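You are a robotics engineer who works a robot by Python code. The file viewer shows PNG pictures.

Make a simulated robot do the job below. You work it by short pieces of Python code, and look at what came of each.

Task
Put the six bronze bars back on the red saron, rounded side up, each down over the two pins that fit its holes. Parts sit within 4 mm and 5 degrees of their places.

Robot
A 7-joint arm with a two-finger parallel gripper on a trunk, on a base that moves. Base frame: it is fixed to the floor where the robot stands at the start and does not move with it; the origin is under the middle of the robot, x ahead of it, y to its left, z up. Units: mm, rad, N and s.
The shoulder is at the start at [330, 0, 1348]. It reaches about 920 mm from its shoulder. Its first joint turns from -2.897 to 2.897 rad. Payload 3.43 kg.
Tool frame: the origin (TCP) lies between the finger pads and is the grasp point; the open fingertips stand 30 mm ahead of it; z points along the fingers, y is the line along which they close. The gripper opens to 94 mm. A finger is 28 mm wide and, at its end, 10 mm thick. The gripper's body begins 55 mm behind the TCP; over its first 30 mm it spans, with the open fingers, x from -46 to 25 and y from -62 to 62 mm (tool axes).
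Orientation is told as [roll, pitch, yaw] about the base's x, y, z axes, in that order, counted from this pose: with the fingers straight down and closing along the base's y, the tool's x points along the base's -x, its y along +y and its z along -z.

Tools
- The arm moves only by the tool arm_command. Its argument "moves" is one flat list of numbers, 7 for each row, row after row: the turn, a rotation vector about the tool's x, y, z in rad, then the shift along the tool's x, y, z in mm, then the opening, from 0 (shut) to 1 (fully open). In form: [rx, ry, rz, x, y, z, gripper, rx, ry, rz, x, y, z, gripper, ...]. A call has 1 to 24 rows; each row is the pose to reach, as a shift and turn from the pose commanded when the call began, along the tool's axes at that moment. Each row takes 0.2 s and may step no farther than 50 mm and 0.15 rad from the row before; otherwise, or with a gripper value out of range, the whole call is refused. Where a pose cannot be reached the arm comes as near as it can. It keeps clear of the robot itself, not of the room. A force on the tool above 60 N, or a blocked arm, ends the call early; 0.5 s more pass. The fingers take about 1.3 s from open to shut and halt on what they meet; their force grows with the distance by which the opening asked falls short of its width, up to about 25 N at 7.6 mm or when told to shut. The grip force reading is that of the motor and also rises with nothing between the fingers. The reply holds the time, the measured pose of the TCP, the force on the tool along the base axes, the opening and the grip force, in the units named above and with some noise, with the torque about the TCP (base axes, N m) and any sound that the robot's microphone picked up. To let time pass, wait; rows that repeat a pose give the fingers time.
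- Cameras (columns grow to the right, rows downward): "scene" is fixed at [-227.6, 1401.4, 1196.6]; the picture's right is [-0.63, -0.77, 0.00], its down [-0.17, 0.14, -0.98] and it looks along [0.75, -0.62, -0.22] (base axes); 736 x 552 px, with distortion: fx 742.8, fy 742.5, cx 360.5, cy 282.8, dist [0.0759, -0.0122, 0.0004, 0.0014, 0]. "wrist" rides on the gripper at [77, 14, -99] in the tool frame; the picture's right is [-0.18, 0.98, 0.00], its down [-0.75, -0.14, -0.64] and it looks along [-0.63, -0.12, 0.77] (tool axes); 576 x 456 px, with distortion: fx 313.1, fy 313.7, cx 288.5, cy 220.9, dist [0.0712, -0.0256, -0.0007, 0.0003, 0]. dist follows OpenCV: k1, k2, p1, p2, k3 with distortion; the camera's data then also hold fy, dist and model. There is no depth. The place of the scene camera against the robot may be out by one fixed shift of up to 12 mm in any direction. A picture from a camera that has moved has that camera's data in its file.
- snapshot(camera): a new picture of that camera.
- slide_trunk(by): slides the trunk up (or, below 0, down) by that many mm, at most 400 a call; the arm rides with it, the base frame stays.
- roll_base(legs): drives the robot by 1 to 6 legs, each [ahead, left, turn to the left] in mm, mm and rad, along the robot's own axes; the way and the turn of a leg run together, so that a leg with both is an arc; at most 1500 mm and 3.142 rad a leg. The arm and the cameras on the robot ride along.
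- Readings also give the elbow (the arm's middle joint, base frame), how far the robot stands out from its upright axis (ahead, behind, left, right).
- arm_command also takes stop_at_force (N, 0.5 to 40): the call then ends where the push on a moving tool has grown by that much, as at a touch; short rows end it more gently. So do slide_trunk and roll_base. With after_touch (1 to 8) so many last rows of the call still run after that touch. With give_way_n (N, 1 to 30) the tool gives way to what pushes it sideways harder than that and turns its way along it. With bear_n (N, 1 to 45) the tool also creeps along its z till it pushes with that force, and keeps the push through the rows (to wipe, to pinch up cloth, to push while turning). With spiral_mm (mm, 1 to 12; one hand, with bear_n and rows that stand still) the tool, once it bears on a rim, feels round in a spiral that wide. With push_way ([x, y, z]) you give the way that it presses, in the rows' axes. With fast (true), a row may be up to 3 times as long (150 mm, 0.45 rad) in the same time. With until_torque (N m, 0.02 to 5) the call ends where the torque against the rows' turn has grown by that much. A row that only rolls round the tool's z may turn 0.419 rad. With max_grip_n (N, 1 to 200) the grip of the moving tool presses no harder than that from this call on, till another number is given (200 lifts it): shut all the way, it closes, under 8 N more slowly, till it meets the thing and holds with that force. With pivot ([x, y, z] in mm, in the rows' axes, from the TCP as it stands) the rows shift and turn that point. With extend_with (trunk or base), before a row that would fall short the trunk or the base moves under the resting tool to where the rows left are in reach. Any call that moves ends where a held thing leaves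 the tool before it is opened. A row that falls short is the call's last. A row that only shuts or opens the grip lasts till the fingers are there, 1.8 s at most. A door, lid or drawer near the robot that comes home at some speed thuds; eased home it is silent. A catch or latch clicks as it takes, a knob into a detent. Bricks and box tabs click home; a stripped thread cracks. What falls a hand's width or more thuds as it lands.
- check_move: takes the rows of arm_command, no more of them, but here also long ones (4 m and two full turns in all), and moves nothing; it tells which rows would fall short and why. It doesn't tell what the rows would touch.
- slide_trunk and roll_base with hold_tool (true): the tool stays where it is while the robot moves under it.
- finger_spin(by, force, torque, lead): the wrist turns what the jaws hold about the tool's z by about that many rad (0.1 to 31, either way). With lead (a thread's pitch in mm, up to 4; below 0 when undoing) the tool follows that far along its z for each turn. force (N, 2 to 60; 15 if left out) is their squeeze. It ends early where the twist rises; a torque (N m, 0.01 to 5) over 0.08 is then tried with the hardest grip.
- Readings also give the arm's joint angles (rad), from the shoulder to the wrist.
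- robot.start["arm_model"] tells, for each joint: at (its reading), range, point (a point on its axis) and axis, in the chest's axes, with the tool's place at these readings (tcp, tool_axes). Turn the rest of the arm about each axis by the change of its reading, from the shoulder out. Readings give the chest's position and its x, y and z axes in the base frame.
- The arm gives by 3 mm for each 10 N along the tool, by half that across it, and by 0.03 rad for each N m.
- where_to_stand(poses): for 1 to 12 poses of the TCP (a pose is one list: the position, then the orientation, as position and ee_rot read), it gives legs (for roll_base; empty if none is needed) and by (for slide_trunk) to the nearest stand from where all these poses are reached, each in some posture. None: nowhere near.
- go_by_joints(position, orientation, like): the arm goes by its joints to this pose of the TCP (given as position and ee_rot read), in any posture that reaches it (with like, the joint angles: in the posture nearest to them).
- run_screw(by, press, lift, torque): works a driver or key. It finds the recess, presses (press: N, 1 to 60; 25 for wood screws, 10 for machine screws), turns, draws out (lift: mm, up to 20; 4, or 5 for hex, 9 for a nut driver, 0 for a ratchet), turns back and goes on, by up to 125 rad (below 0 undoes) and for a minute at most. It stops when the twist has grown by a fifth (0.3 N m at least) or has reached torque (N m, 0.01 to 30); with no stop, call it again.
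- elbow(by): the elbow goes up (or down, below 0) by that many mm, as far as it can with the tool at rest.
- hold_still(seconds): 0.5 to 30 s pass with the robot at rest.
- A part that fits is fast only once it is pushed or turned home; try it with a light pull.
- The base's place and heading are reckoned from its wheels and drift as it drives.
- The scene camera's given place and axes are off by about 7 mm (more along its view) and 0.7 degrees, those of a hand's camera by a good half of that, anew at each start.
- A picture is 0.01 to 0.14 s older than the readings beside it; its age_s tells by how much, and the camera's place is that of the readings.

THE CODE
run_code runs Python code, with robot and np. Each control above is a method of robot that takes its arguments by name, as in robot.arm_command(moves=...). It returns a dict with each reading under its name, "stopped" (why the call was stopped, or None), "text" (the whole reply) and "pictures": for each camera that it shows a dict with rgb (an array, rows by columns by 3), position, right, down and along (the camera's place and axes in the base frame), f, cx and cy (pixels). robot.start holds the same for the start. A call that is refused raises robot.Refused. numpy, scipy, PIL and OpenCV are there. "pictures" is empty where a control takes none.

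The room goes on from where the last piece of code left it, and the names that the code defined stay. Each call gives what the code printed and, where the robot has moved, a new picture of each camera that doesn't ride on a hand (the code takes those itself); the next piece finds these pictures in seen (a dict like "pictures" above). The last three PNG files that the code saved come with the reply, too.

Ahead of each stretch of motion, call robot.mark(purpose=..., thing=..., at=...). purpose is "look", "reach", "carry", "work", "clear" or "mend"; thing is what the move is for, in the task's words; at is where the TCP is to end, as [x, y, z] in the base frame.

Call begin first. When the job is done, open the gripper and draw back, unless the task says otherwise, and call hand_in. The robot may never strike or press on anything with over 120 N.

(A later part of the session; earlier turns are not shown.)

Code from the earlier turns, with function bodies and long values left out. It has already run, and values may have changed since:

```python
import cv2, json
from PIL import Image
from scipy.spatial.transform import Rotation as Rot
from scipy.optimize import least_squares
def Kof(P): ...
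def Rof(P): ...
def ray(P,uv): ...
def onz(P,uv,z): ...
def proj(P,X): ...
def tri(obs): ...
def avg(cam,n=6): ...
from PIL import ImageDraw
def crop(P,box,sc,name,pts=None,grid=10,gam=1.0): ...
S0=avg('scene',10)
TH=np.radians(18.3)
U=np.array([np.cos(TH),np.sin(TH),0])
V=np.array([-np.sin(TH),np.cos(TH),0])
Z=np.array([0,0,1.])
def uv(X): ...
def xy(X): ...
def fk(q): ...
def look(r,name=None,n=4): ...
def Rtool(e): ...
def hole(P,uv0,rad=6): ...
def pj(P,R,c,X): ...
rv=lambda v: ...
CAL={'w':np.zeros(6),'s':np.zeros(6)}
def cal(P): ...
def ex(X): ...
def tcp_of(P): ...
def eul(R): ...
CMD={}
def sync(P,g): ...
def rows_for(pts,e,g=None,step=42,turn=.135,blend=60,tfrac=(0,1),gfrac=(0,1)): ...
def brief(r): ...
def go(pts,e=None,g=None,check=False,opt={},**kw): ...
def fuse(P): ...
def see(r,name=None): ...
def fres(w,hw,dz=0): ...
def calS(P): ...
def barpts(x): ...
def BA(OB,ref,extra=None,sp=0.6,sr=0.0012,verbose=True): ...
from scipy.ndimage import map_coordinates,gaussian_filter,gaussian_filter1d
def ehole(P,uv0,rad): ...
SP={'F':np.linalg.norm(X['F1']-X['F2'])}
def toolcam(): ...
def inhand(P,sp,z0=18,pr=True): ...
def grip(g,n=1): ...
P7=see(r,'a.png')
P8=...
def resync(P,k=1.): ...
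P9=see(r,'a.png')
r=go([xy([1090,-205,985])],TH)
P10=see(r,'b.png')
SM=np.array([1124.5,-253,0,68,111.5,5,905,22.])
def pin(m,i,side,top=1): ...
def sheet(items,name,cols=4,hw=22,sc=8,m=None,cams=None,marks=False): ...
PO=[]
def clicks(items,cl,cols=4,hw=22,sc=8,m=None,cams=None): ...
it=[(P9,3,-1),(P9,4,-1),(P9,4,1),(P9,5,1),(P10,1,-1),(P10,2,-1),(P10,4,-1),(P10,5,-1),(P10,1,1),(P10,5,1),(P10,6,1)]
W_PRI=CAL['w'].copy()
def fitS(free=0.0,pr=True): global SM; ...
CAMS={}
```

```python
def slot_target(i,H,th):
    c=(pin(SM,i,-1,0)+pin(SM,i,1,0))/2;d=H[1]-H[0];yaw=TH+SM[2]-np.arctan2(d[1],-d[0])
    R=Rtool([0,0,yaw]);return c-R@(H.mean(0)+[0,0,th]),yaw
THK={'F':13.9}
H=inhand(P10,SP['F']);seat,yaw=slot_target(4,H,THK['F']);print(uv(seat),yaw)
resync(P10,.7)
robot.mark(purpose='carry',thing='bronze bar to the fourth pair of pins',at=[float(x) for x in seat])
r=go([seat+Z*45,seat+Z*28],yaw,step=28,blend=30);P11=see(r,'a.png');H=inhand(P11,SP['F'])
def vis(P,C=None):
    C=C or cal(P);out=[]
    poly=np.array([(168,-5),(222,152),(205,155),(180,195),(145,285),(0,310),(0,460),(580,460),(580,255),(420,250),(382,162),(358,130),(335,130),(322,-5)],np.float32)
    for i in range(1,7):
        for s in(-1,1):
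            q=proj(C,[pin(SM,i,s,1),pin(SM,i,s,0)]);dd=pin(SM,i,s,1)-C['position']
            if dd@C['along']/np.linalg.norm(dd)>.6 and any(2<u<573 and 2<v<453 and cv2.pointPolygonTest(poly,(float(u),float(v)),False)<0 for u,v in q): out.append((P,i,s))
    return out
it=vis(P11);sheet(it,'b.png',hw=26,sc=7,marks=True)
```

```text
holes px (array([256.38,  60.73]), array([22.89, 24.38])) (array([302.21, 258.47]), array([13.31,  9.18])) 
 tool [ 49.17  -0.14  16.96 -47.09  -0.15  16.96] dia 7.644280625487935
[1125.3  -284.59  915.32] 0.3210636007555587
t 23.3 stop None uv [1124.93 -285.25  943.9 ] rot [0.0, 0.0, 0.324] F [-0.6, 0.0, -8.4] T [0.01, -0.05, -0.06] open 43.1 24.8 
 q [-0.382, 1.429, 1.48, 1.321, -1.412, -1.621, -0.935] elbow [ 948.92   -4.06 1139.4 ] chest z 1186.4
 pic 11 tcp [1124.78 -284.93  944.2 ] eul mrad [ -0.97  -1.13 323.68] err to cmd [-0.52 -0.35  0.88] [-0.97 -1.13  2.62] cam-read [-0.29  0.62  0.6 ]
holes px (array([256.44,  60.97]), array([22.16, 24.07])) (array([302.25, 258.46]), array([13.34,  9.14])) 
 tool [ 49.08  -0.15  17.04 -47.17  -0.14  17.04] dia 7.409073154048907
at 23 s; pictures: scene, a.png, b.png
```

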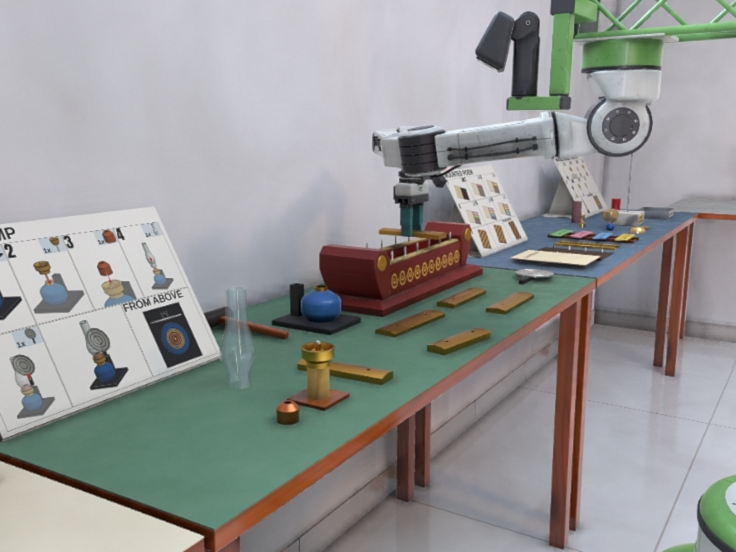

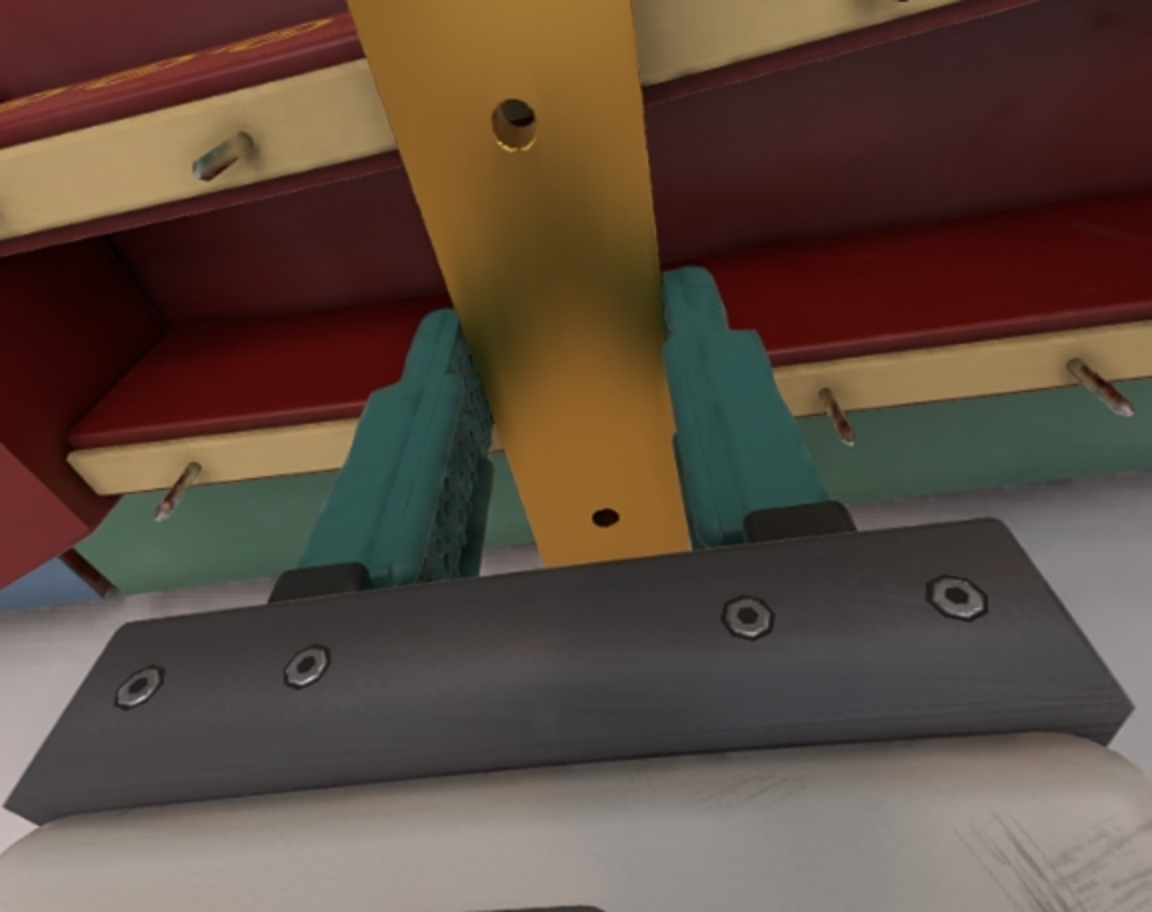

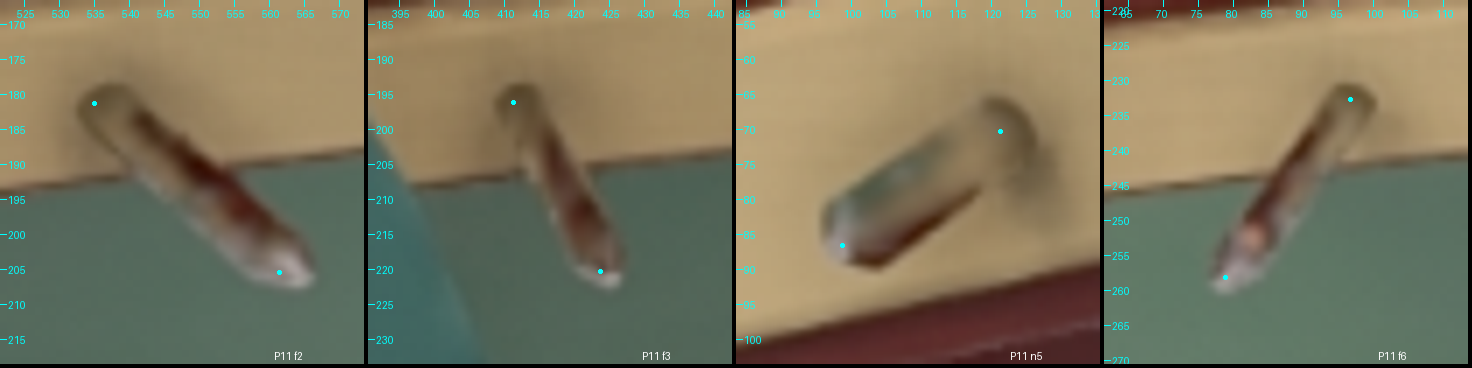

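```python
clicks(it,[((299,279),(107,106)),((608,280),(519,103)),((838,249),(1001,131)),((1224,284),(1351,103))],hw=26,sc=7)
fitS()
def offs(P,b,i):
    H=inhand(P,SP[b],pr=False);Tc=toolcam();C=CAMS[P['id']]
    Hw=(np.vstack([H+[0,0,THK[b]]])-Tc['position'])@Rof(Tc)@Rof(C).T+C['position']
    pn=np.array([pin(SM,i,-1,0),pin(SM,i,1,0)]);e=pn-Hw;d1=Hw[1]-Hw[0];d2=pn[1]-pn[0];dy=np.arctan2(d2[1],d2[0])-np.arctan2(d1[1],d1[0])
    print('pin - hole (u,v,z)',uv(e).ravel(),'dyaw mrad',dy*1000);return e.mean(0),dy
e,dy=offs(P11,'F',4)
```

```text
chi2 26.75619922712525 76 model [1124.01 -250.77    0.     67.7   111.59    5.04  907.77   22.85] yaw mrad 1.868964361143678 +- [0.55 0.52 0.   0.19 0.36 0.07 0.61 0.15] cal [-3.26 -0.2  -0.41] +- [1.45 1.31 1.52]
8 [ 0.11 -0.09  0.12  0.13 -0.04 -0.11]
9 [ 0.15  0.13  0.14 -0.16  0.1  -0.13]
10 [ 0.22 -0.77  0.14 -0.01 -0.06  0.88]
11 [-0.51 -0.1  -0.35  0.04  0.   -0.51]
pin - hole (u,v,z) [  0.1    0.78 -27.78   0.3    0.57 -27.88] dyaw mrad -2.151058891498858
at 23 s; pictures: none, as the robot has not moved
```

```python
def lower(e,dy,extra=1.5,F=7):
    p=CMD['p']+[e[0],e[1],0];R=rv([0,0,dy])@CMD['R']
    return go([p-Z*3,p+Z*(e[2]-extra)],R,step=5,blend=1,tfrac=(0,.12),opt=dict(stop_at_force=F))
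r=lower(e,dy);P12=see(r,'a.png')
S=avg('scene',4);crop(S,(340,190,490,290),8,'b.png')
```

```text
t 25.2 stop None uv [1125.56 -284.93  916.1 ] rot [-0.002, 0.0, 0.314] F [0.2, 2.8, -0.1] T [-0.06, -0.33, 0.09] open 43.1 25.0 
 q [-0.382, 1.386, 1.499, 1.307, -1.375, -1.59, -0.913] elbow [ 946.29   -4.98 1122.  ] chest z 1186.5
 pic 12 tcp [1125.35 -284.42  915.65] eul mrad [ -1.43  -0.58 313.91] err to cmd [-0.15 -0.52  1.66] [-1.43 -0.58 -5.  ] cam-read [-0.42  1.01 -0.9 ]
at 25 s; pictures: scene, a.png, b.png
```

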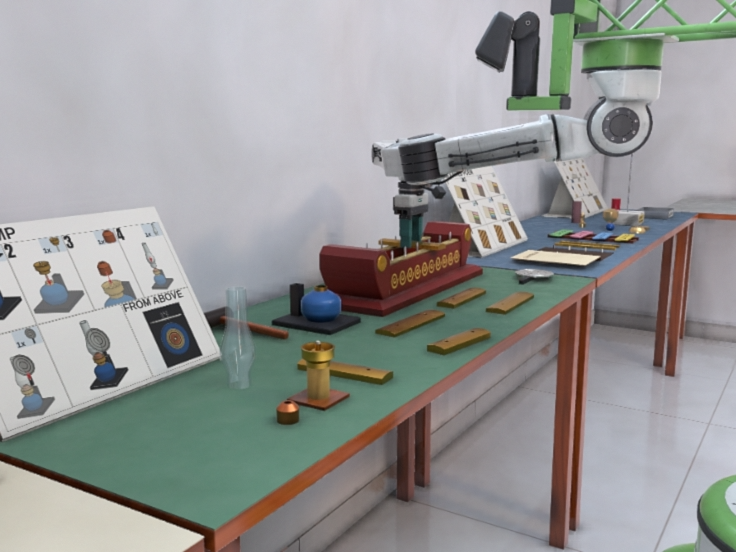

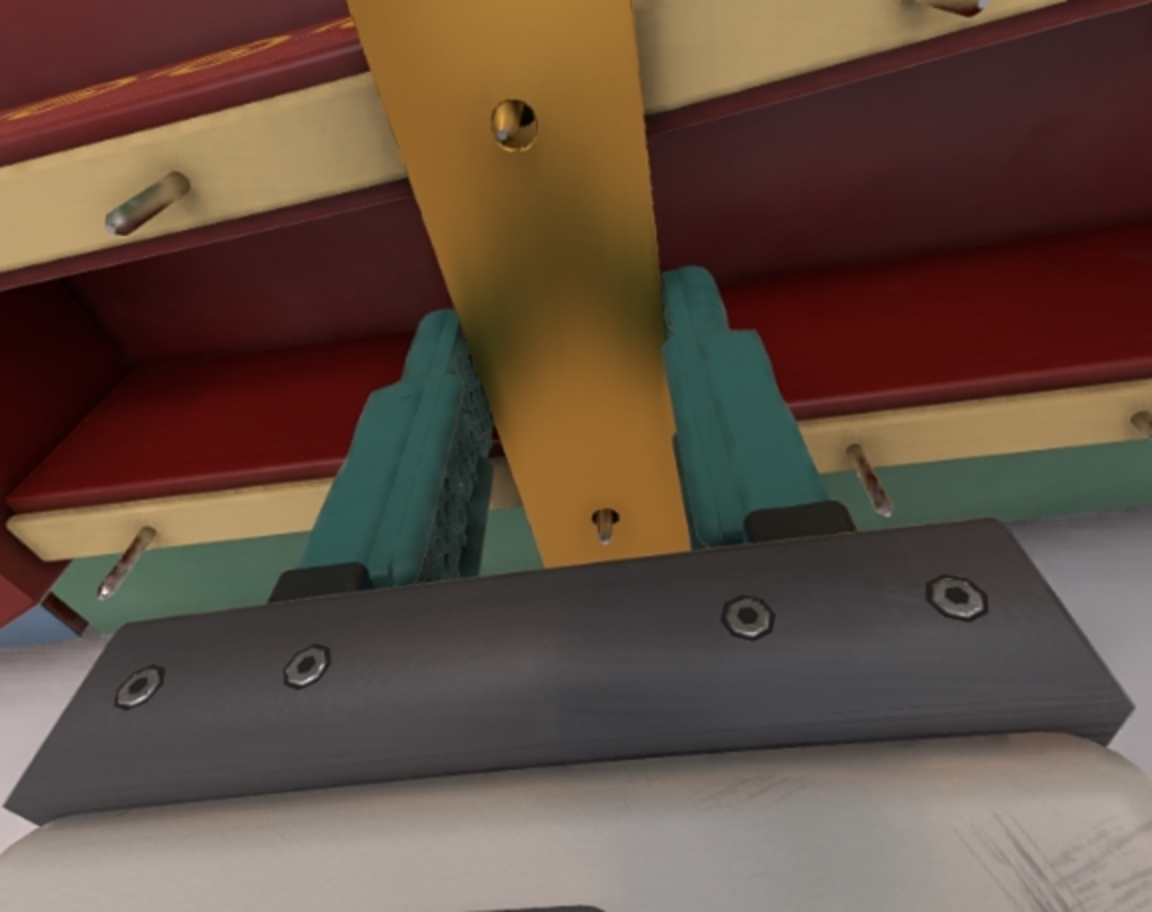

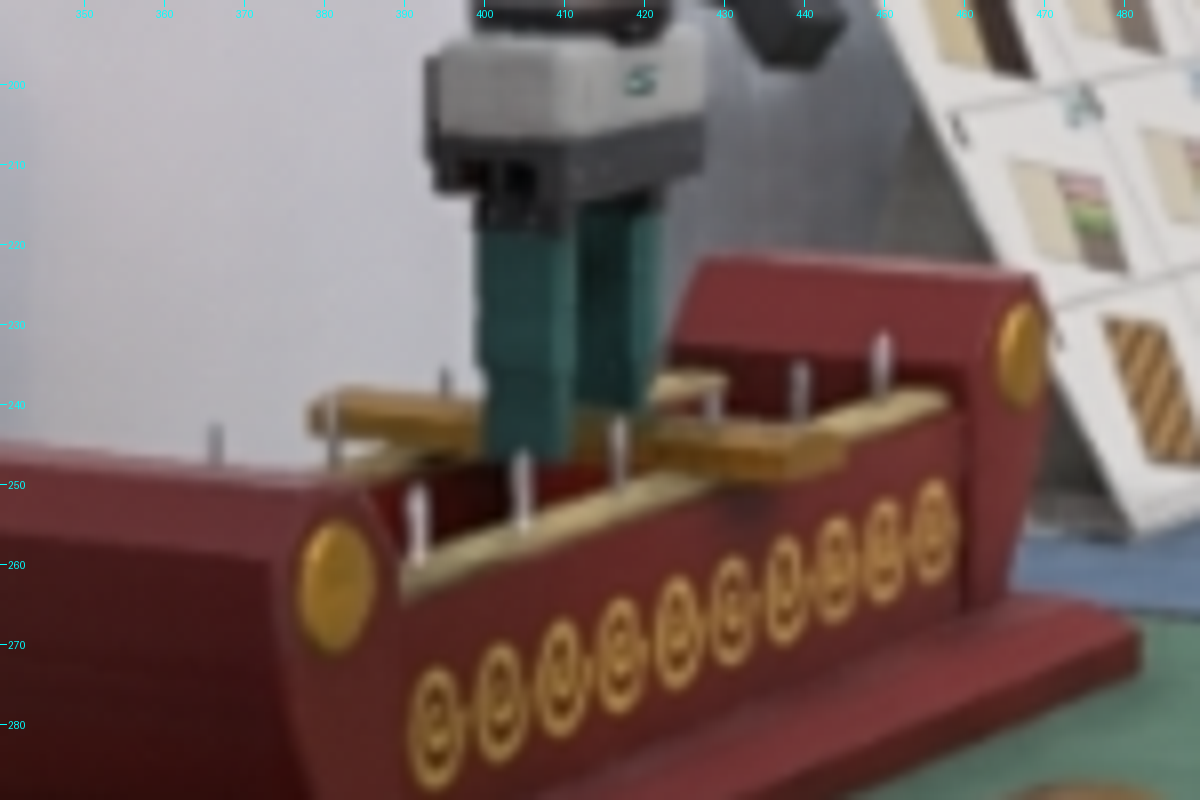

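```python
C1=onz(cal(P8),[hole(P8,(41,42),7)[0]],792)[0];print('C1',uv(C1))
Bh=onz(cal(P7),[hole(P7,(122,114),6)[0],hole(P7,(21,124),6)[0]],790);print('B',uv(Bh),np.linalg.norm(Bh[0]-Bh[1]))
E2=onz(cal(P7),[hole(P7,(391.5,49.5),7)[0]],794)[0];print('E2',uv(E2))
def release(g=53,thing='bronze bar'):
    robot.mark(purpose='clear',thing=thing,at=[float(x) for x in CMD['p']+Z*55]);return grip(g)
r=release()
cC=C1-V*51
robot.mark(purpose='reach',thing='bronze bar nearest the saron',at=[float(cC[0]),float(cC[1]),811.])
r=go([CMD['p']+Z*65,np.r_[(cC+V*10+U*10)[:2],975],np.r_[(cC+V*12)[:2],872]],TH-np.pi/2,62,tfrac=(.15,.95),gfrac=(.2,.6),blend=45)
P13=see(r,'a.png')
```

```text
C1 [ 949.93 -162.53  792.  ]
B [[948.82 108.05 790.  ]
 [940.67  -3.22 790.  ]] 111.56595390197708
E2 [939.9  389.65 794.  ]
t 26.4 stop None uv [1124.07 -284.65  916.9 ] rot [-0.002, 0.0, 0.314] F [-0.5, 0.9, 0.4] T [-0.01, 0.0, -0.02] open 53.1 0.1 
 q [-0.38, 1.388, 1.497, 1.306, -1.375, -1.592, -0.911] elbow [ 947.88   -6.24 1121.4 ] chest z 1186.5
t 30.1 stop None uv [ 948.09 -203.7   871.  ] rot [-0.002, 0.001, -1.251] F [0.2, -0.1, 1.0] T [-0.01, 0.0, 0.0] open 62.3 0.0 
 q [-0.778, 1.34, 1.717, 2.021, -1.302, -1.545, 0.305] elbow [ 874.98  119.19 1097.4 ] chest z 1186.1
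 pic 13 tcp [ 948.47 -203.55  871.68] eul mrad [   -2.31     0.39 -1250.77] err to cmd [-1.47 -2.02 -0.32] [-2.31  0.39  0.63] cam-read [0.76 0.29 1.35]
at 30 s; pictures: scene, a.png
```

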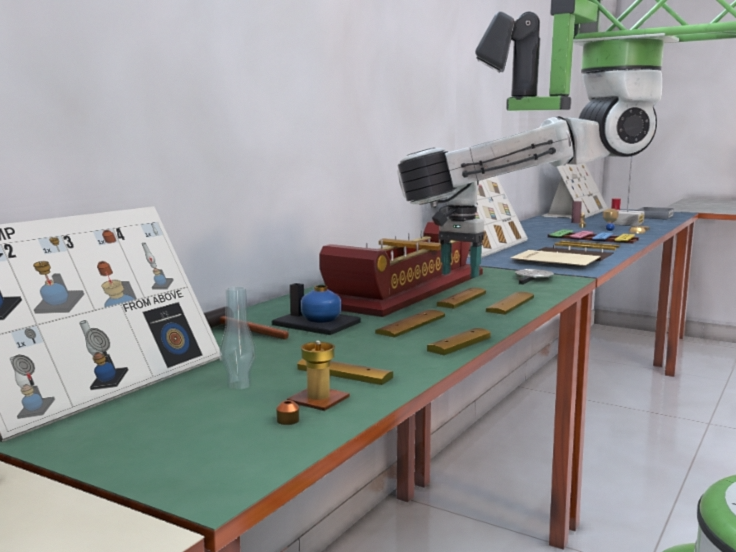

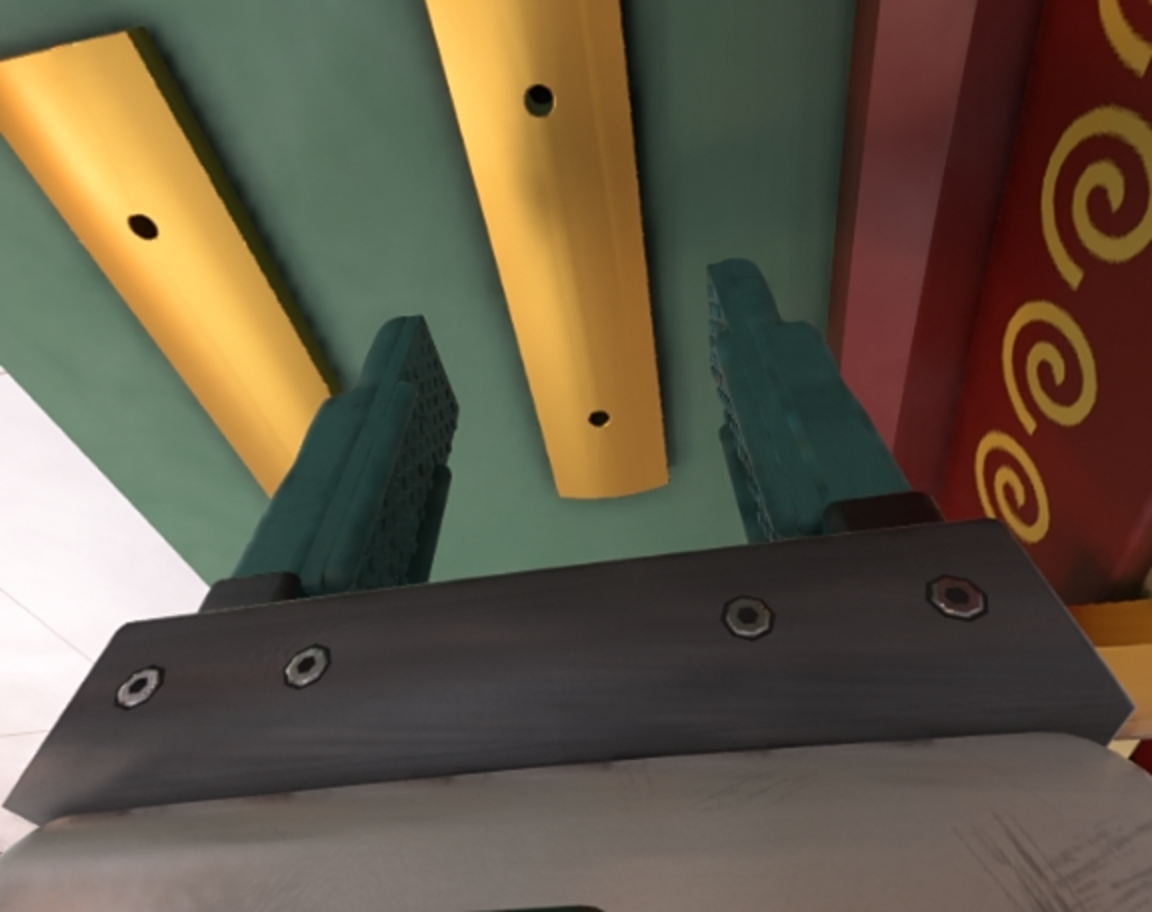

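```python
import warnings;warnings.filterwarnings('ignore')
hC=[ehole(P13,(269.5,50),11)[0],ehole(P13,(299,209),7)[0]];print(hC)
Xc,res=tri([(cal(P8),hole(P8,(41,42),7)[0]),(cal(P13),hC[0])]);print(uv(Xc),res)
for z in(791.5,792.3,793): 
    Hc=onz(cal(P13),hC,z);print(z,uv(Hc).ravel(),np.linalg.norm(Hc[0]-Hc[1]))
hD1=ehole(P13,(71.5,113),10)[0];print('D1',uv(onz(cal(P13),[hD1],791.2)))
crop(P13,(230,20,350,260),4,'a.png',pts=hC)
```

```text
[array([268.76,  49.94]), array([298.86, 208.79])]
[ 948.44 -164.31  790.48] [array([-1.9 , -1.76]), array([ 2.94, -2.01])]
791.5 [ 946.89 -164.7   791.5   945.4  -266.47  791.5 ] 101.77917778849393
792.3 [ 946.96 -164.54  792.3   945.49 -265.85  792.3 ] 101.31902737507785
793 [ 947.03 -164.4   793.    945.56 -265.3   793.  ] 100.91639576333871
D1 [[ 830.74 -176.48  791.2 ]]
at 30 s; pictures: a.png
```

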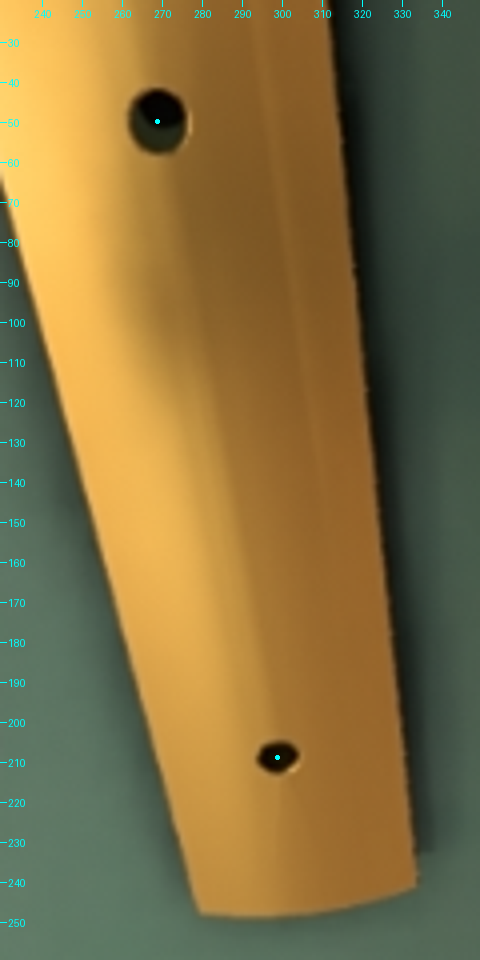

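```python
SP.update(B=111.6,D=106.5,C=101.5,E=91.4,A=86.4);THK.update(B=10.9,D=11.9,C=12.9,E=14.9,A=15.9)
def down_to(P,Hc,z=810.8):
    c=Hc.mean(0);d=Hc[1]-Hc[0];resync(P,.9)
    return go([np.r_[c[:2],838],np.r_[c[:2],z]],np.arctan2(d[1],d[0]),step=20,tfrac=(0,.6))
Hc=onz(cal(P13),hC,792)
r=down_to(P13,Hc);P14=see(r,'a.png');H=inhand(P14,SP['C'],19)
```

```text
t 31.5 stop None uv [ 946.44 -213.47  809.9 ] rot [-0.004, 0.001, -1.263] F [-0.6, -0.2, 0.5] T [-0.06, 0.0, 0.01] open 62.3 0.2 
 q [-0.752, 1.248, 1.812, 1.948, -1.183, -1.478, 0.33] elbow [ 872.54  104.83 1060.8 ] chest z 1186.1
 pic 14 tcp [ 947.34 -213.92  809.93] eul mrad [   -4.24    -0.13 -1263.79] err to cmd [ 1.14  1.42 -0.87] [-4.24 -0.13  2.19] cam-read [ 1.81 -0.89  0.06]
holes px (array([253.27,  55.15]), array([22.73, 25.18])) (array([301.51, 261.68]), array([13.27,  8.79])) 
 tool [ 50.67  -0.98  18.22 -50.83  -1.17  18.22] dia 7.6003349106228395
at 32 s; pictures: scene, a.png
```

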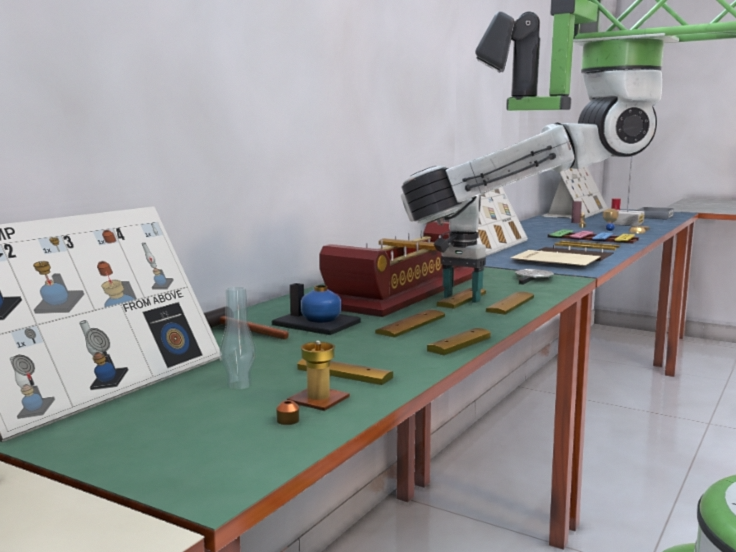

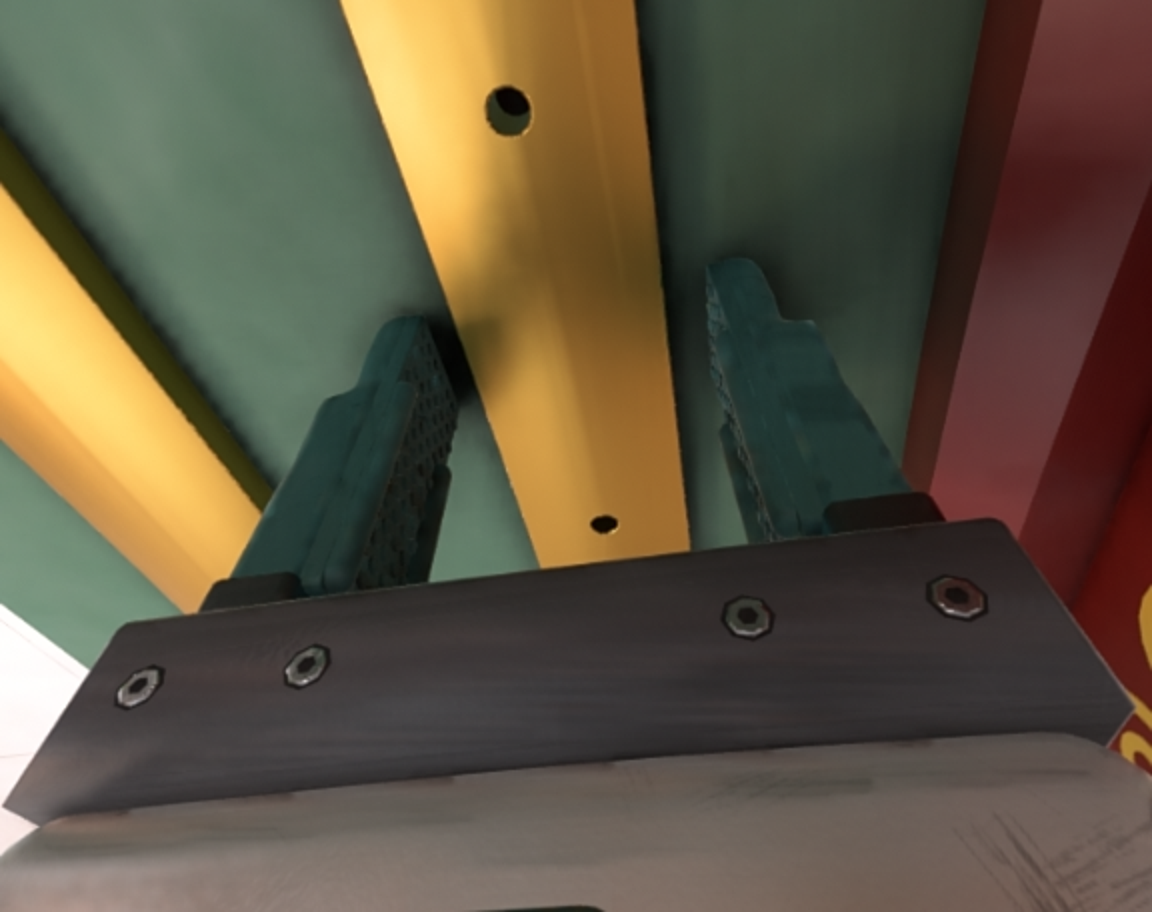

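```python
ORD={1:'first',2:'second',3:'third',4:'fourth',5:'fifth',6:'sixth'}
def carry(b,i,tfrac=(.2,.85),zc=975,via=[]):
    global it,H
    r=grip(0);P=see(r);H=inhand(P,SP[b],31.2-THK[b])
    assert 40<r['opening']<47 and abs(H.mean(0)[0])<4
    seat,yaw=slot_target(i,H,THK[b]);print('seat',uv(seat))
    robot.mark(purpose='carry',thing=f'bronze bar to the {ORD[i]} pair of pins',at=[float(x) for x in seat])
    r=go([np.r_[CMD['p'][:2],zc]]+via+[np.r_[seat[:2],zc],seat+Z*28],yaw,tfrac=tfrac,blend=45,step=38)
    P=see(r,'a.png');H=inhand(P,SP[b],31.2-THK[b]);it=vis(P);sheet(it,'b.png',hw=26,sc=7,marks=True);return P
P16=carry('C',3)
```

```text
t 32.9 stop None uv [ 947.64 -214.61  811.4 ] rot [-0.003, -0.003, -1.265] F [0.2, 0.0, 0.7] T [-0.19, 0.17, -0.02] open 44.6 24.9 
 q [-0.756, 1.248, 1.81, 1.951, -1.183, -1.477, 0.332] elbow [ 872.29  103.44 1059.2 ] chest z 1186.1
 pic 15 tcp [ 947.64 -214.06  811.24] eul mrad [   -1.62    -3.23 -1264.76] err to cmd [1.45 1.28 0.44] [-1.62 -3.23  1.21] cam-read [ 0.01  1.09 -0.33]
holes px (array([254.98,  55.01]), array([22.51, 25.3 ])) (array([302.84, 260.82]), array([13.03,  8.85])) 
 tool [ 50.47  -0.5   18.91 -51.03  -0.45  18.91] dia 7.568104014256847
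seat [1123.66 -216.44  916.72]
t 37.6 stop None uv [1123.47 -215.14  944.2 ] rot [-0.001, -0.003, 0.319] F [-0.9, -0.9, -8.0] T [0.02, -0.04, 0.01] open 44.6 24.6 
 q [-0.545, 1.396, 1.447, 1.417, -1.375, -1.662, -0.855] elbow [ 926.81   49.17 1126.3 ] chest z 1186.3
 pic 16 tcp [1123.34 -215.04  945.02] eul mrad [  0.35  -4.56 320.26] err to cmd [-0.33  1.4   0.3 ] [ 0.35 -4.56 -0.49] cam-read [-0.26  0.2   1.65]
holes px (array([255.2 ,  54.29]), array([23.03, 24.57])) (array([302.96, 260.84]), array([13.16,  8.99])) 
 tool [ 50.7   -0.35  18.66 -50.8   -0.36  18.66] dia 7.719770282031463
at 38 s; pictures: scene, a.png, b.png
```

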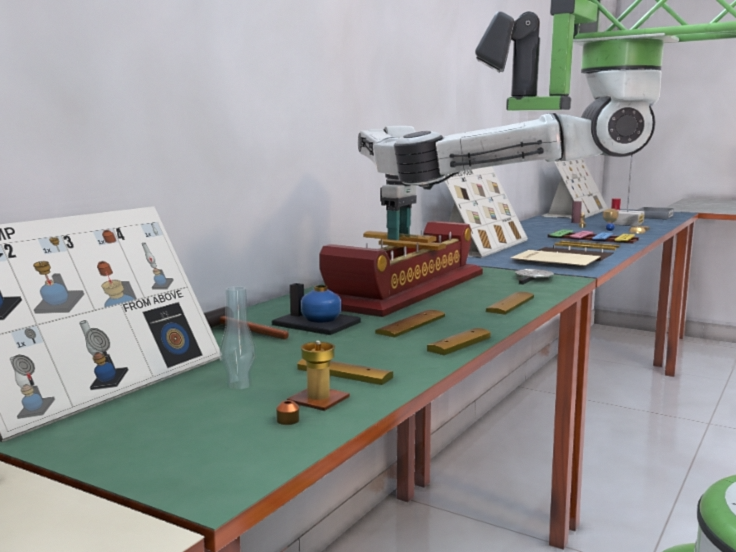

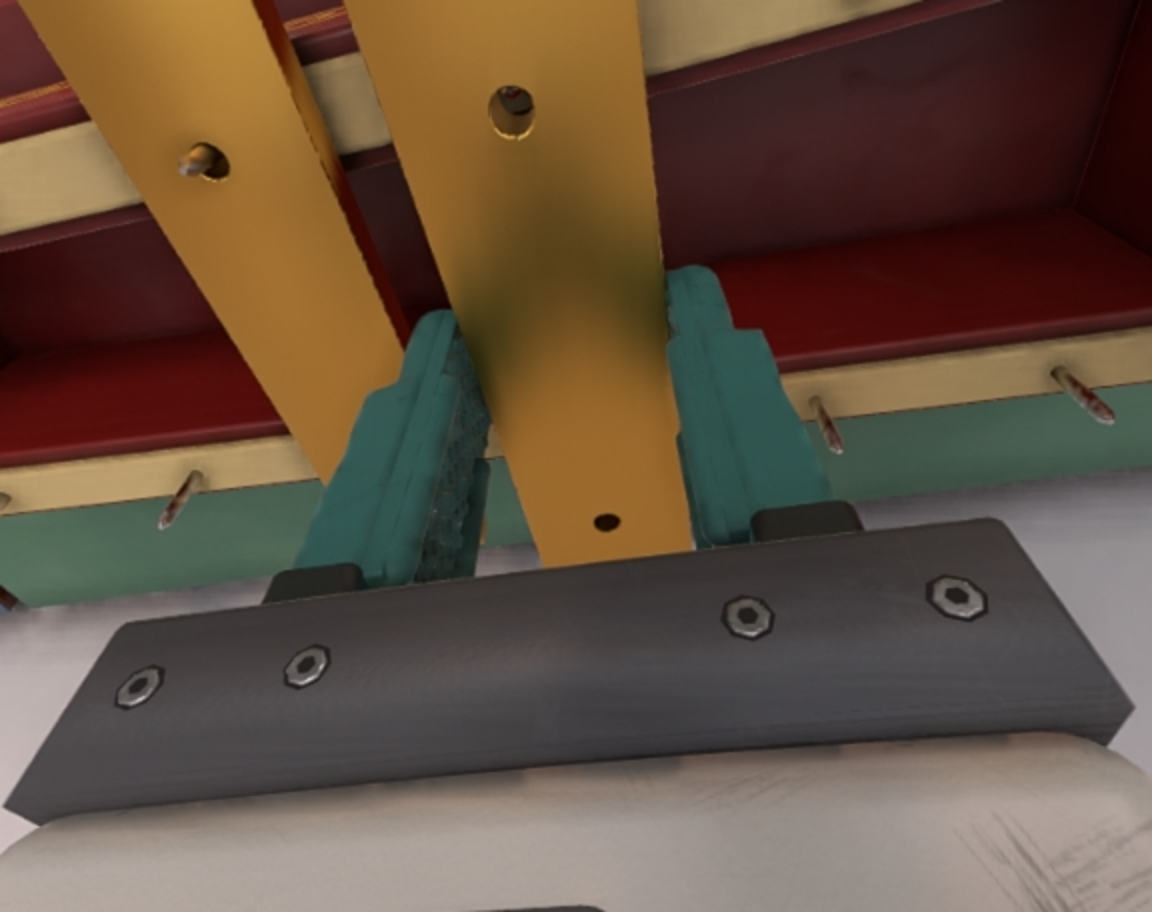

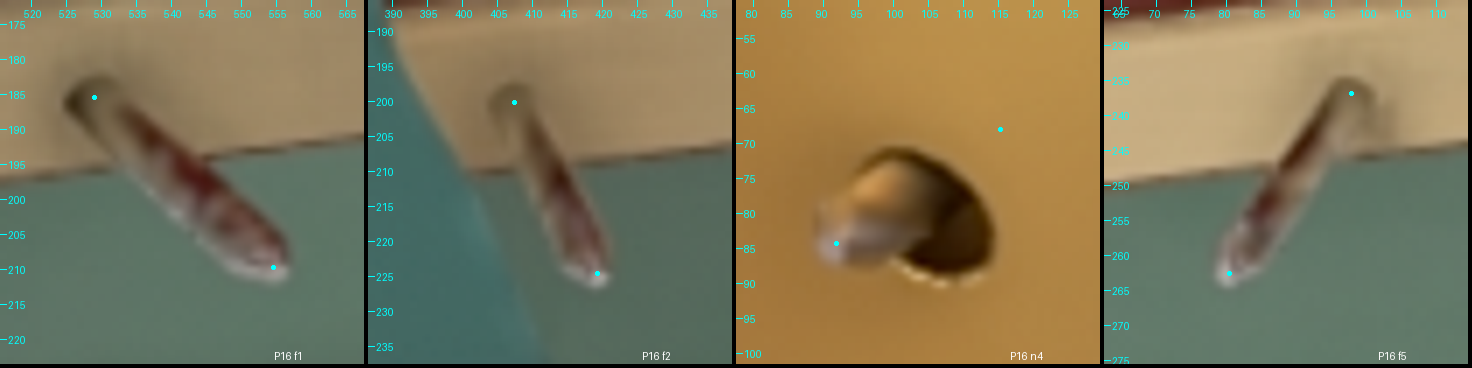

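```python
clicks(it,[((275,273),(94,102)),((597,280),(512,105)),((832,250),None),((1227,279),(1350,97))],hw=26,sc=7)
fitS();e,dy=offs(P16,'C',3)
assert np.hypot(*e[:2])<3
r=lower(e,0);P17=see(r,'a.png')
```

```text
chi2 28.305475342899626 90 model [1124.07 -250.84    0.     67.71  111.6     5.04  907.88   22.89] yaw mrad 1.9477438514438825 +- [0.49 0.46 0.   0.18 0.34 0.06 0.54 0.14] cal [-3.3 -0.3 -0.5] +- [1.4  1.25 1.46]
8 [ 0.09 -0.13  0.14  0.15 -0.05 -0.06]
9 [ 0.11  0.08  0.18 -0.12  0.07 -0.07]
10 [ 0.26 -0.76  0.17  0.03 -0.09  1.  ]
11 [-0.48 -0.11 -0.32  0.09 -0.04 -0.39]
16 [-0.06  0.09 -0.12 -0.15  0.1  -0.27]
pin - hole (u,v,z) [  0.59  -1.78 -27.97   0.61  -1.65 -28.42] dyaw mrad 1.275262014455547
t 39.6 stop None uv [1124.77 -218.2   916.8 ] rot [-0.001, -0.003, 0.319] F [-2.0, -0.9, -7.7] T [0.02, 0.0, 0.01] open 44.6 25.4 
 q [-0.538, 1.36, 1.478, 1.395, -1.342, -1.621, -0.843] elbow [ 927.93   46.17 1114.7 ] chest z 1188.4
 pic 17 tcp [1124.77 -217.51  916.83] eul mrad [  0.1   -3.26 320.46] err to cmd [0.5  0.65 1.8 ] [ 0.1  -3.26 -0.29] cam-read [-0.    1.39  0.06]
at 40 s; pictures: scene, a.png
```

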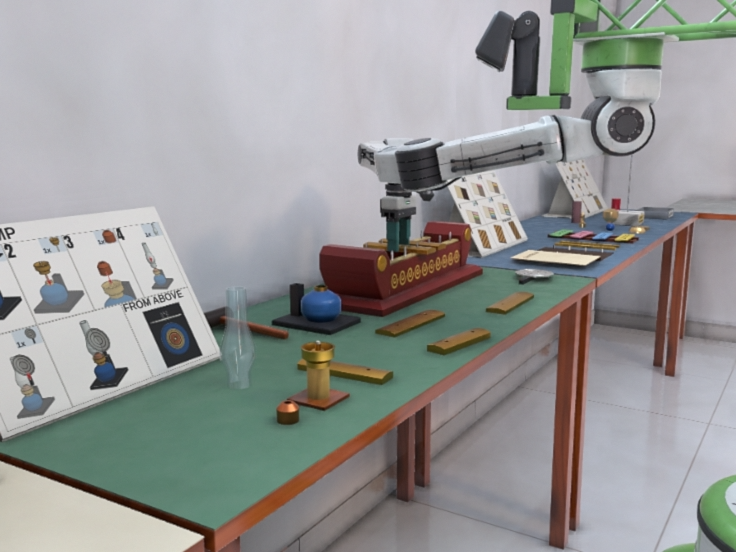

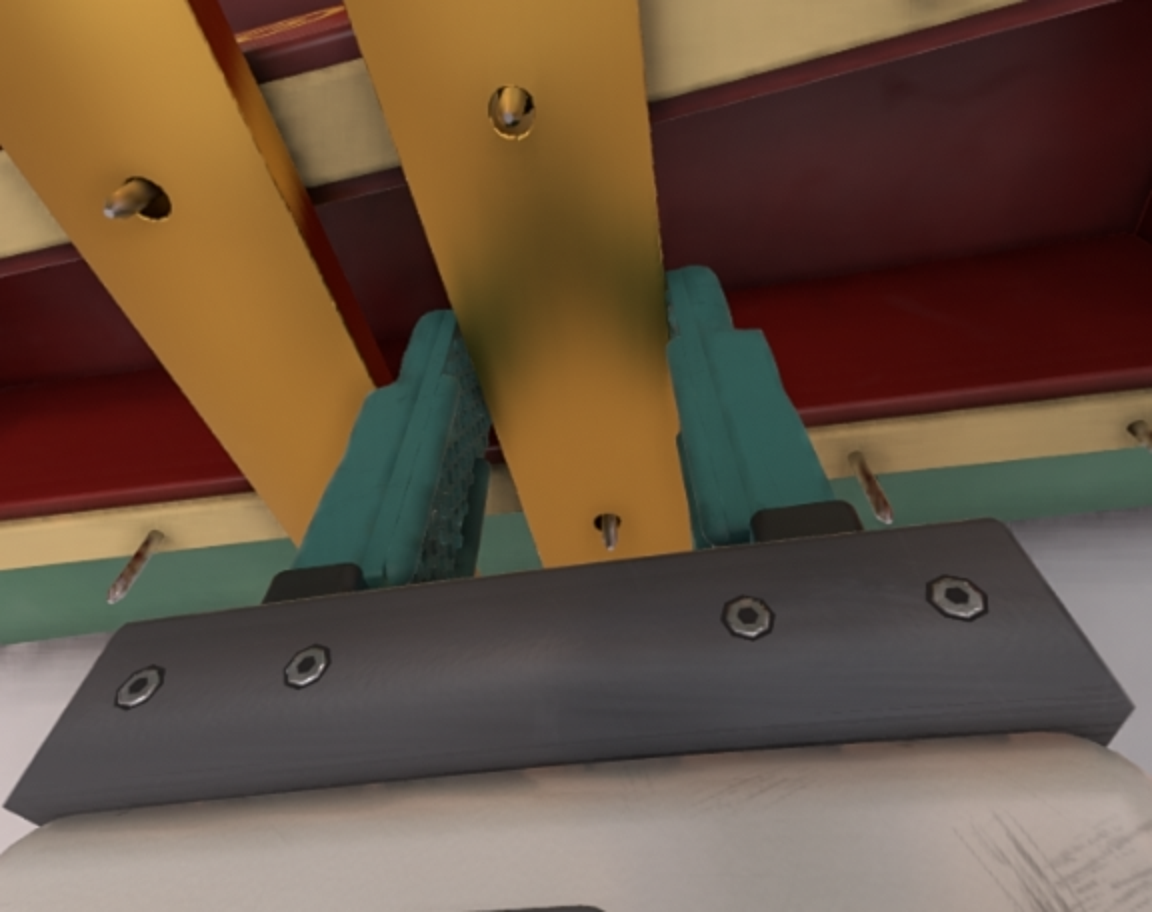

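```python
r=go([CMD['p']-Z*2],step=5)
r=release(53.5)
D1=onz(cal(P13),[hD1],791.2)[0];cD=D1-V*53
pathD=[CMD['p']+Z*60,xy([985,-215,968]),np.r_[(cD+V*12)[:2],872]]
go(pathD,TH-np.pi/2,62,tfrac=(.15,.95),gfrac=(.2,.6),blend=45,check=True)
# obstacles
Sc=calS(S0)
print('scroll top',uv(tri([(Sc,(378,250.5)),(cal(P9),(432,88))])[0]),uv(onz(cal(P9),[(374,87),(432,88),(480,79),(498,62)],915)))
print('lamp neck',uv(tri([(Sc,(320.5,286)),(cal(P8),(388,169))])[0]),'post',uv(onz(Sc,[(297,314)],787)),proj(Sc,onz(Sc,[(297,314)],787)+Z*70))
print('scroll z',proj(Sc,[xy([1048,-10,z]) for z in(915,920,925,930)]),proj(Sc,[xy([1058,-490,z]) for z in(915,920,925,930)]))
```

```text
t 39.9 stop None uv [1124.77 -218.2   916.6 ] rot [-0.003, -0.003, 0.319] F [-2.4, -0.9, -3.2] T [-0.05, -0.07, 0.04] open 44.6 25.2 
 q [-0.539, 1.358, 1.478, 1.395, -1.342, -1.62, -0.843] elbow [ 927.93   46.17 1114.7 ] chest z 1188.5
t 41.5 stop None uv [1124.36 -217.54  917.  ] rot [-0.001, -0.003, 0.319] F [-0.6, 2.2, 0.0] T [-0.02, 0.0, -0.03] open 53.4 0.2 
 q [-0.538, 1.358, 1.477, 1.393, -1.342, -1.621, -0.841] elbow [ 927.93   46.17 1114.7 ] chest z 1188.5
17 every row is in reach
scroll top [1057.79  -11.6   913.53] [[1046.24  -47.32  915.  ]
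 [1053.51  -14.26  915.  ]
 [1053.91   11.7   915.  ]
 [1046.58   19.36  915.  ]]
lamp neck [1107.17  147.24  859.58] post [[1176.69  136.83  787.  ]] [[296.38 282.38]]
scroll z [[382.97 251.14]
 [382.98 248.9 ]
 [382.99 246.66]
 [383.01 244.41]] [[468.5  225.42]
 [468.55 223.6 ]
 [468.61 221.78]
 [468.67 219.96]]
at 42 s; pictures: scene
```

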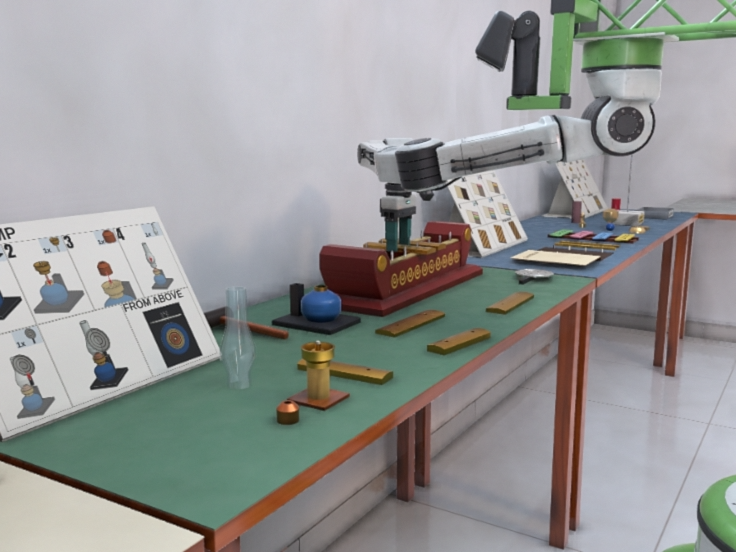

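```python
robot.mark(purpose='reach',thing='bronze bar at the front right',at=[float(cD[0]),float(cD[1]),811.])
r=go(pathD,TH-np.pi/2,62,tfrac=(.15,.95),gfrac=(.2,.6),blend=45);P18=see(r,'a.png')
def findbar(P,b,guess):
    z=779.3+THK[b];C=cal(P);g=proj(C,guess);hs=[]
    im=P['rgb'][...,0].astype(float)
    for q,rad in zip(g,(11,7)):
        dog=gaussian_filter(im,rad*.35)/(gaussian_filter(im,rad*1.1)+20);yy,xx=np.mgrid[:456,:576]
        dog[(np.hypot(xx-q[0],yy-q[1])>20)]=9;v,u=np.unravel_index(dog.argmin(),dog.shape);h=ehole(P,(u,v),rad);print(q,h);hs.append(h[0])
    Hc=onz(C,hs,z);print(b,uv(Hc).ravel(),'spacing',np.linalg.norm(Hc[0]-Hc[1]));return Hc
Hc=findbar(P18,'D',[D1,D1-V*106.5])
```

```text
t 45.3 stop None uv [ 829.94 -215.71  872.4 ] rot [0.005, -0.001, -1.252] F [0.1, 0.7, 0.3] T [-0.04, 0.0, 0.0] open 60.6 0.0 
 q [-0.763, 1.299, 1.803, 2.361, -1.211, -1.604, -0.054] elbow [ 875.82  112.17 1080.4 ] chest z 1188.3
 pic 18 tcp [ 830.78 -215.71  872.38] eul mrad [    5.32    -2.   -1251.22] err to cmd [0.08 1.77 0.38] [ 5.32 -2.    0.18] cam-read [ 1.67 -0.02 -0.05]
[270.31  47.84] (array([268.45,  46.24]), array([14.68, 16.68]))
[303.04 211.77] (array([302.46, 210.99]), array([9.53, 7.28]))
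D [ 829.94 -175.64  791.2   830.4  -282.2   791.2 ] spacing 106.55840705976352
at 45 s; pictures: scene, a.png
```

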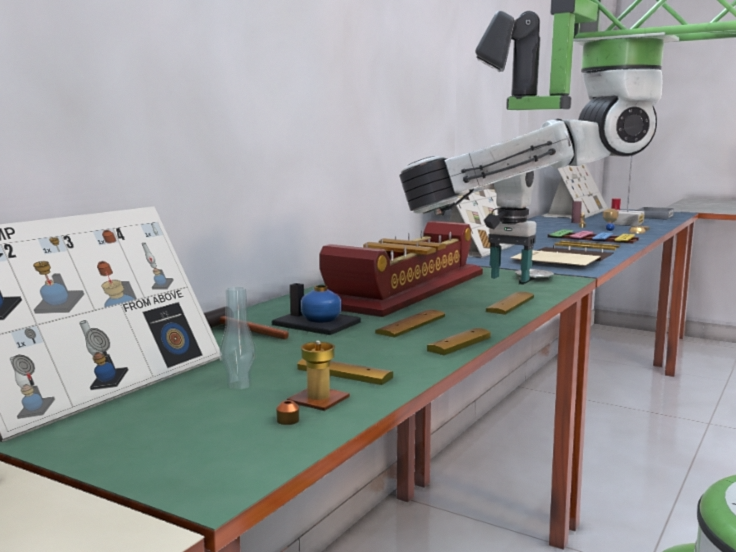

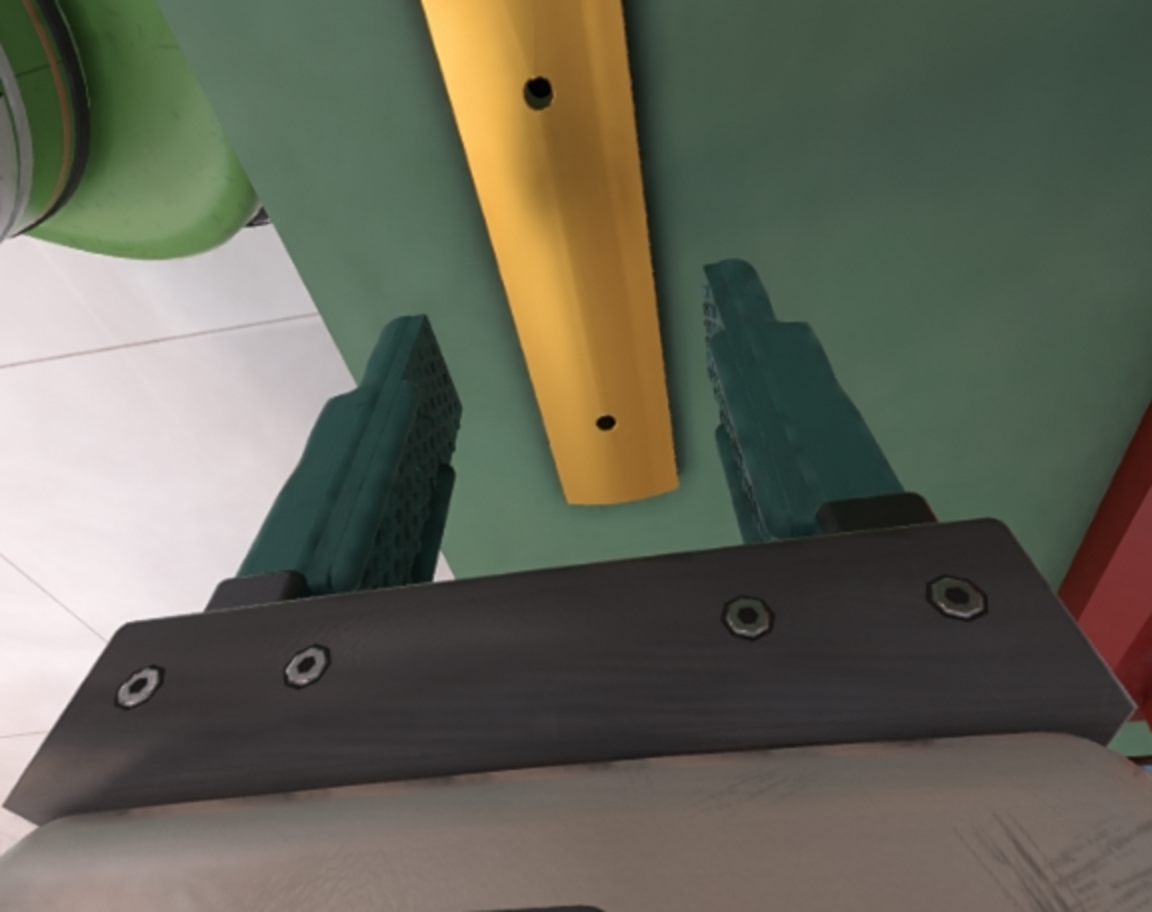

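```python
r=down_to(P18,Hc,810.6);P19=see(r,'a.png');H=inhand(P19,SP['D'],19.3)
BOX={'pins':((1064,-425,779),(1184,-78,908)),'bars':((1022,-445,779),(1226,-55,901)),'scroll1':((1040,-48,779),(1208,24,918)),'scroll2':((1050,-525,779),(1198,-452,925)),'base':((1024,-530,779),(1224,30,803)),
'lamp':((1050,85,779),(1200,205,865)),'chim':((970,493,779),(1035,558,942)),'burner':((828,474,779),(892,540,872)),'board':((1105,420,779),(1260,860,1030))}
def clearance(pts,e,held,**kw):
    rows,_=rows_for(pts,e,**kw);rows=np.vstack([np.zeros(7),rows]);t=np.linspace(0,len(rows)-1,len(rows)*4)
    rr=np.array([np.interp(t,np.arange(len(rows)),rows[:,k]) for k in range(6)]).T
    body=[(x,y,30) for x in(-14,14) for y in(-42,42)]+[(x,y,-55) for x in(-46,0,25) for y in(-62,0,62)]+[(x,y,-80) for x in (60,100) for y in(-10,40)]
    if held: body+=[(x,y,32) for x in np.linspace(-100,100,9) for y in(-24,24)]
    A=np.array([uv(CMD['p']+(np.array(body)@rv(q[:3]).T+q[3:])@CMD['R'].T) for q in rr])
    cut=A[:int(len(A)*.8)] if held else A[int(len(A)*.25):]
    print(len(rows)-1,'rows',{k:int(np.linalg.norm(np.maximum(0,np.maximum(np.array(lo)-cut,cut-np.array(hi))),axis=2).min()) for k,(lo,hi) in BOX.items()})
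seat,yaw=slot_target(2,H,THK['D'])
pre=[np.r_[CMD['p'][:2],875],xy([970,-190,972])]
path=pre+[np.r_[seat[:2],972],seat+Z*28]
clearance(path,yaw,True,tfrac=(.12,.85),blend=45,step=38);go(path,yaw,check=True,tfrac=(.12,.85),blend=45,step=38)
```

```text
t 47.0 stop None uv [ 829.82 -228.83  811.7 ] rot [-0.003, 0.0, -1.252] F [0.6, 0.1, 2.2] T [0.0, -0.06, 0.01] open 60.6 0.1 
 q [-0.742, 1.211, 1.936, 2.262, -1.068, -1.538, -0.026] elbow [ 870.51   95.81 1042.6 ] chest z 1188.3
 pic 19 tcp [ 830.08 -228.88  810.68] eul mrad [   -3.54    -0.61 -1251.86] err to cmd [-0.09  0.04  0.08] [-3.54 -0.61 -4.7 ] cam-read [ 0.52 -0.11 -2.05]
holes px (array([254.46,  45.56]), array([22.69, 26.64])) (array([305.04, 263.66]), array([12.63,  8.49])) 
 tool [ 53.13   0.02  18.79 -53.37   0.37  18.79] dia 7.495908179465472
19 rows {'pins': 23, 'bars': 14, 'scroll1': 74, 'scroll2': 174, 'base': 103, 'lamp': 217, 'chim': 597, 'burner': 584, 'board': 518}
19 every row is in reach
at 47 s; pictures: scene, a.png
```

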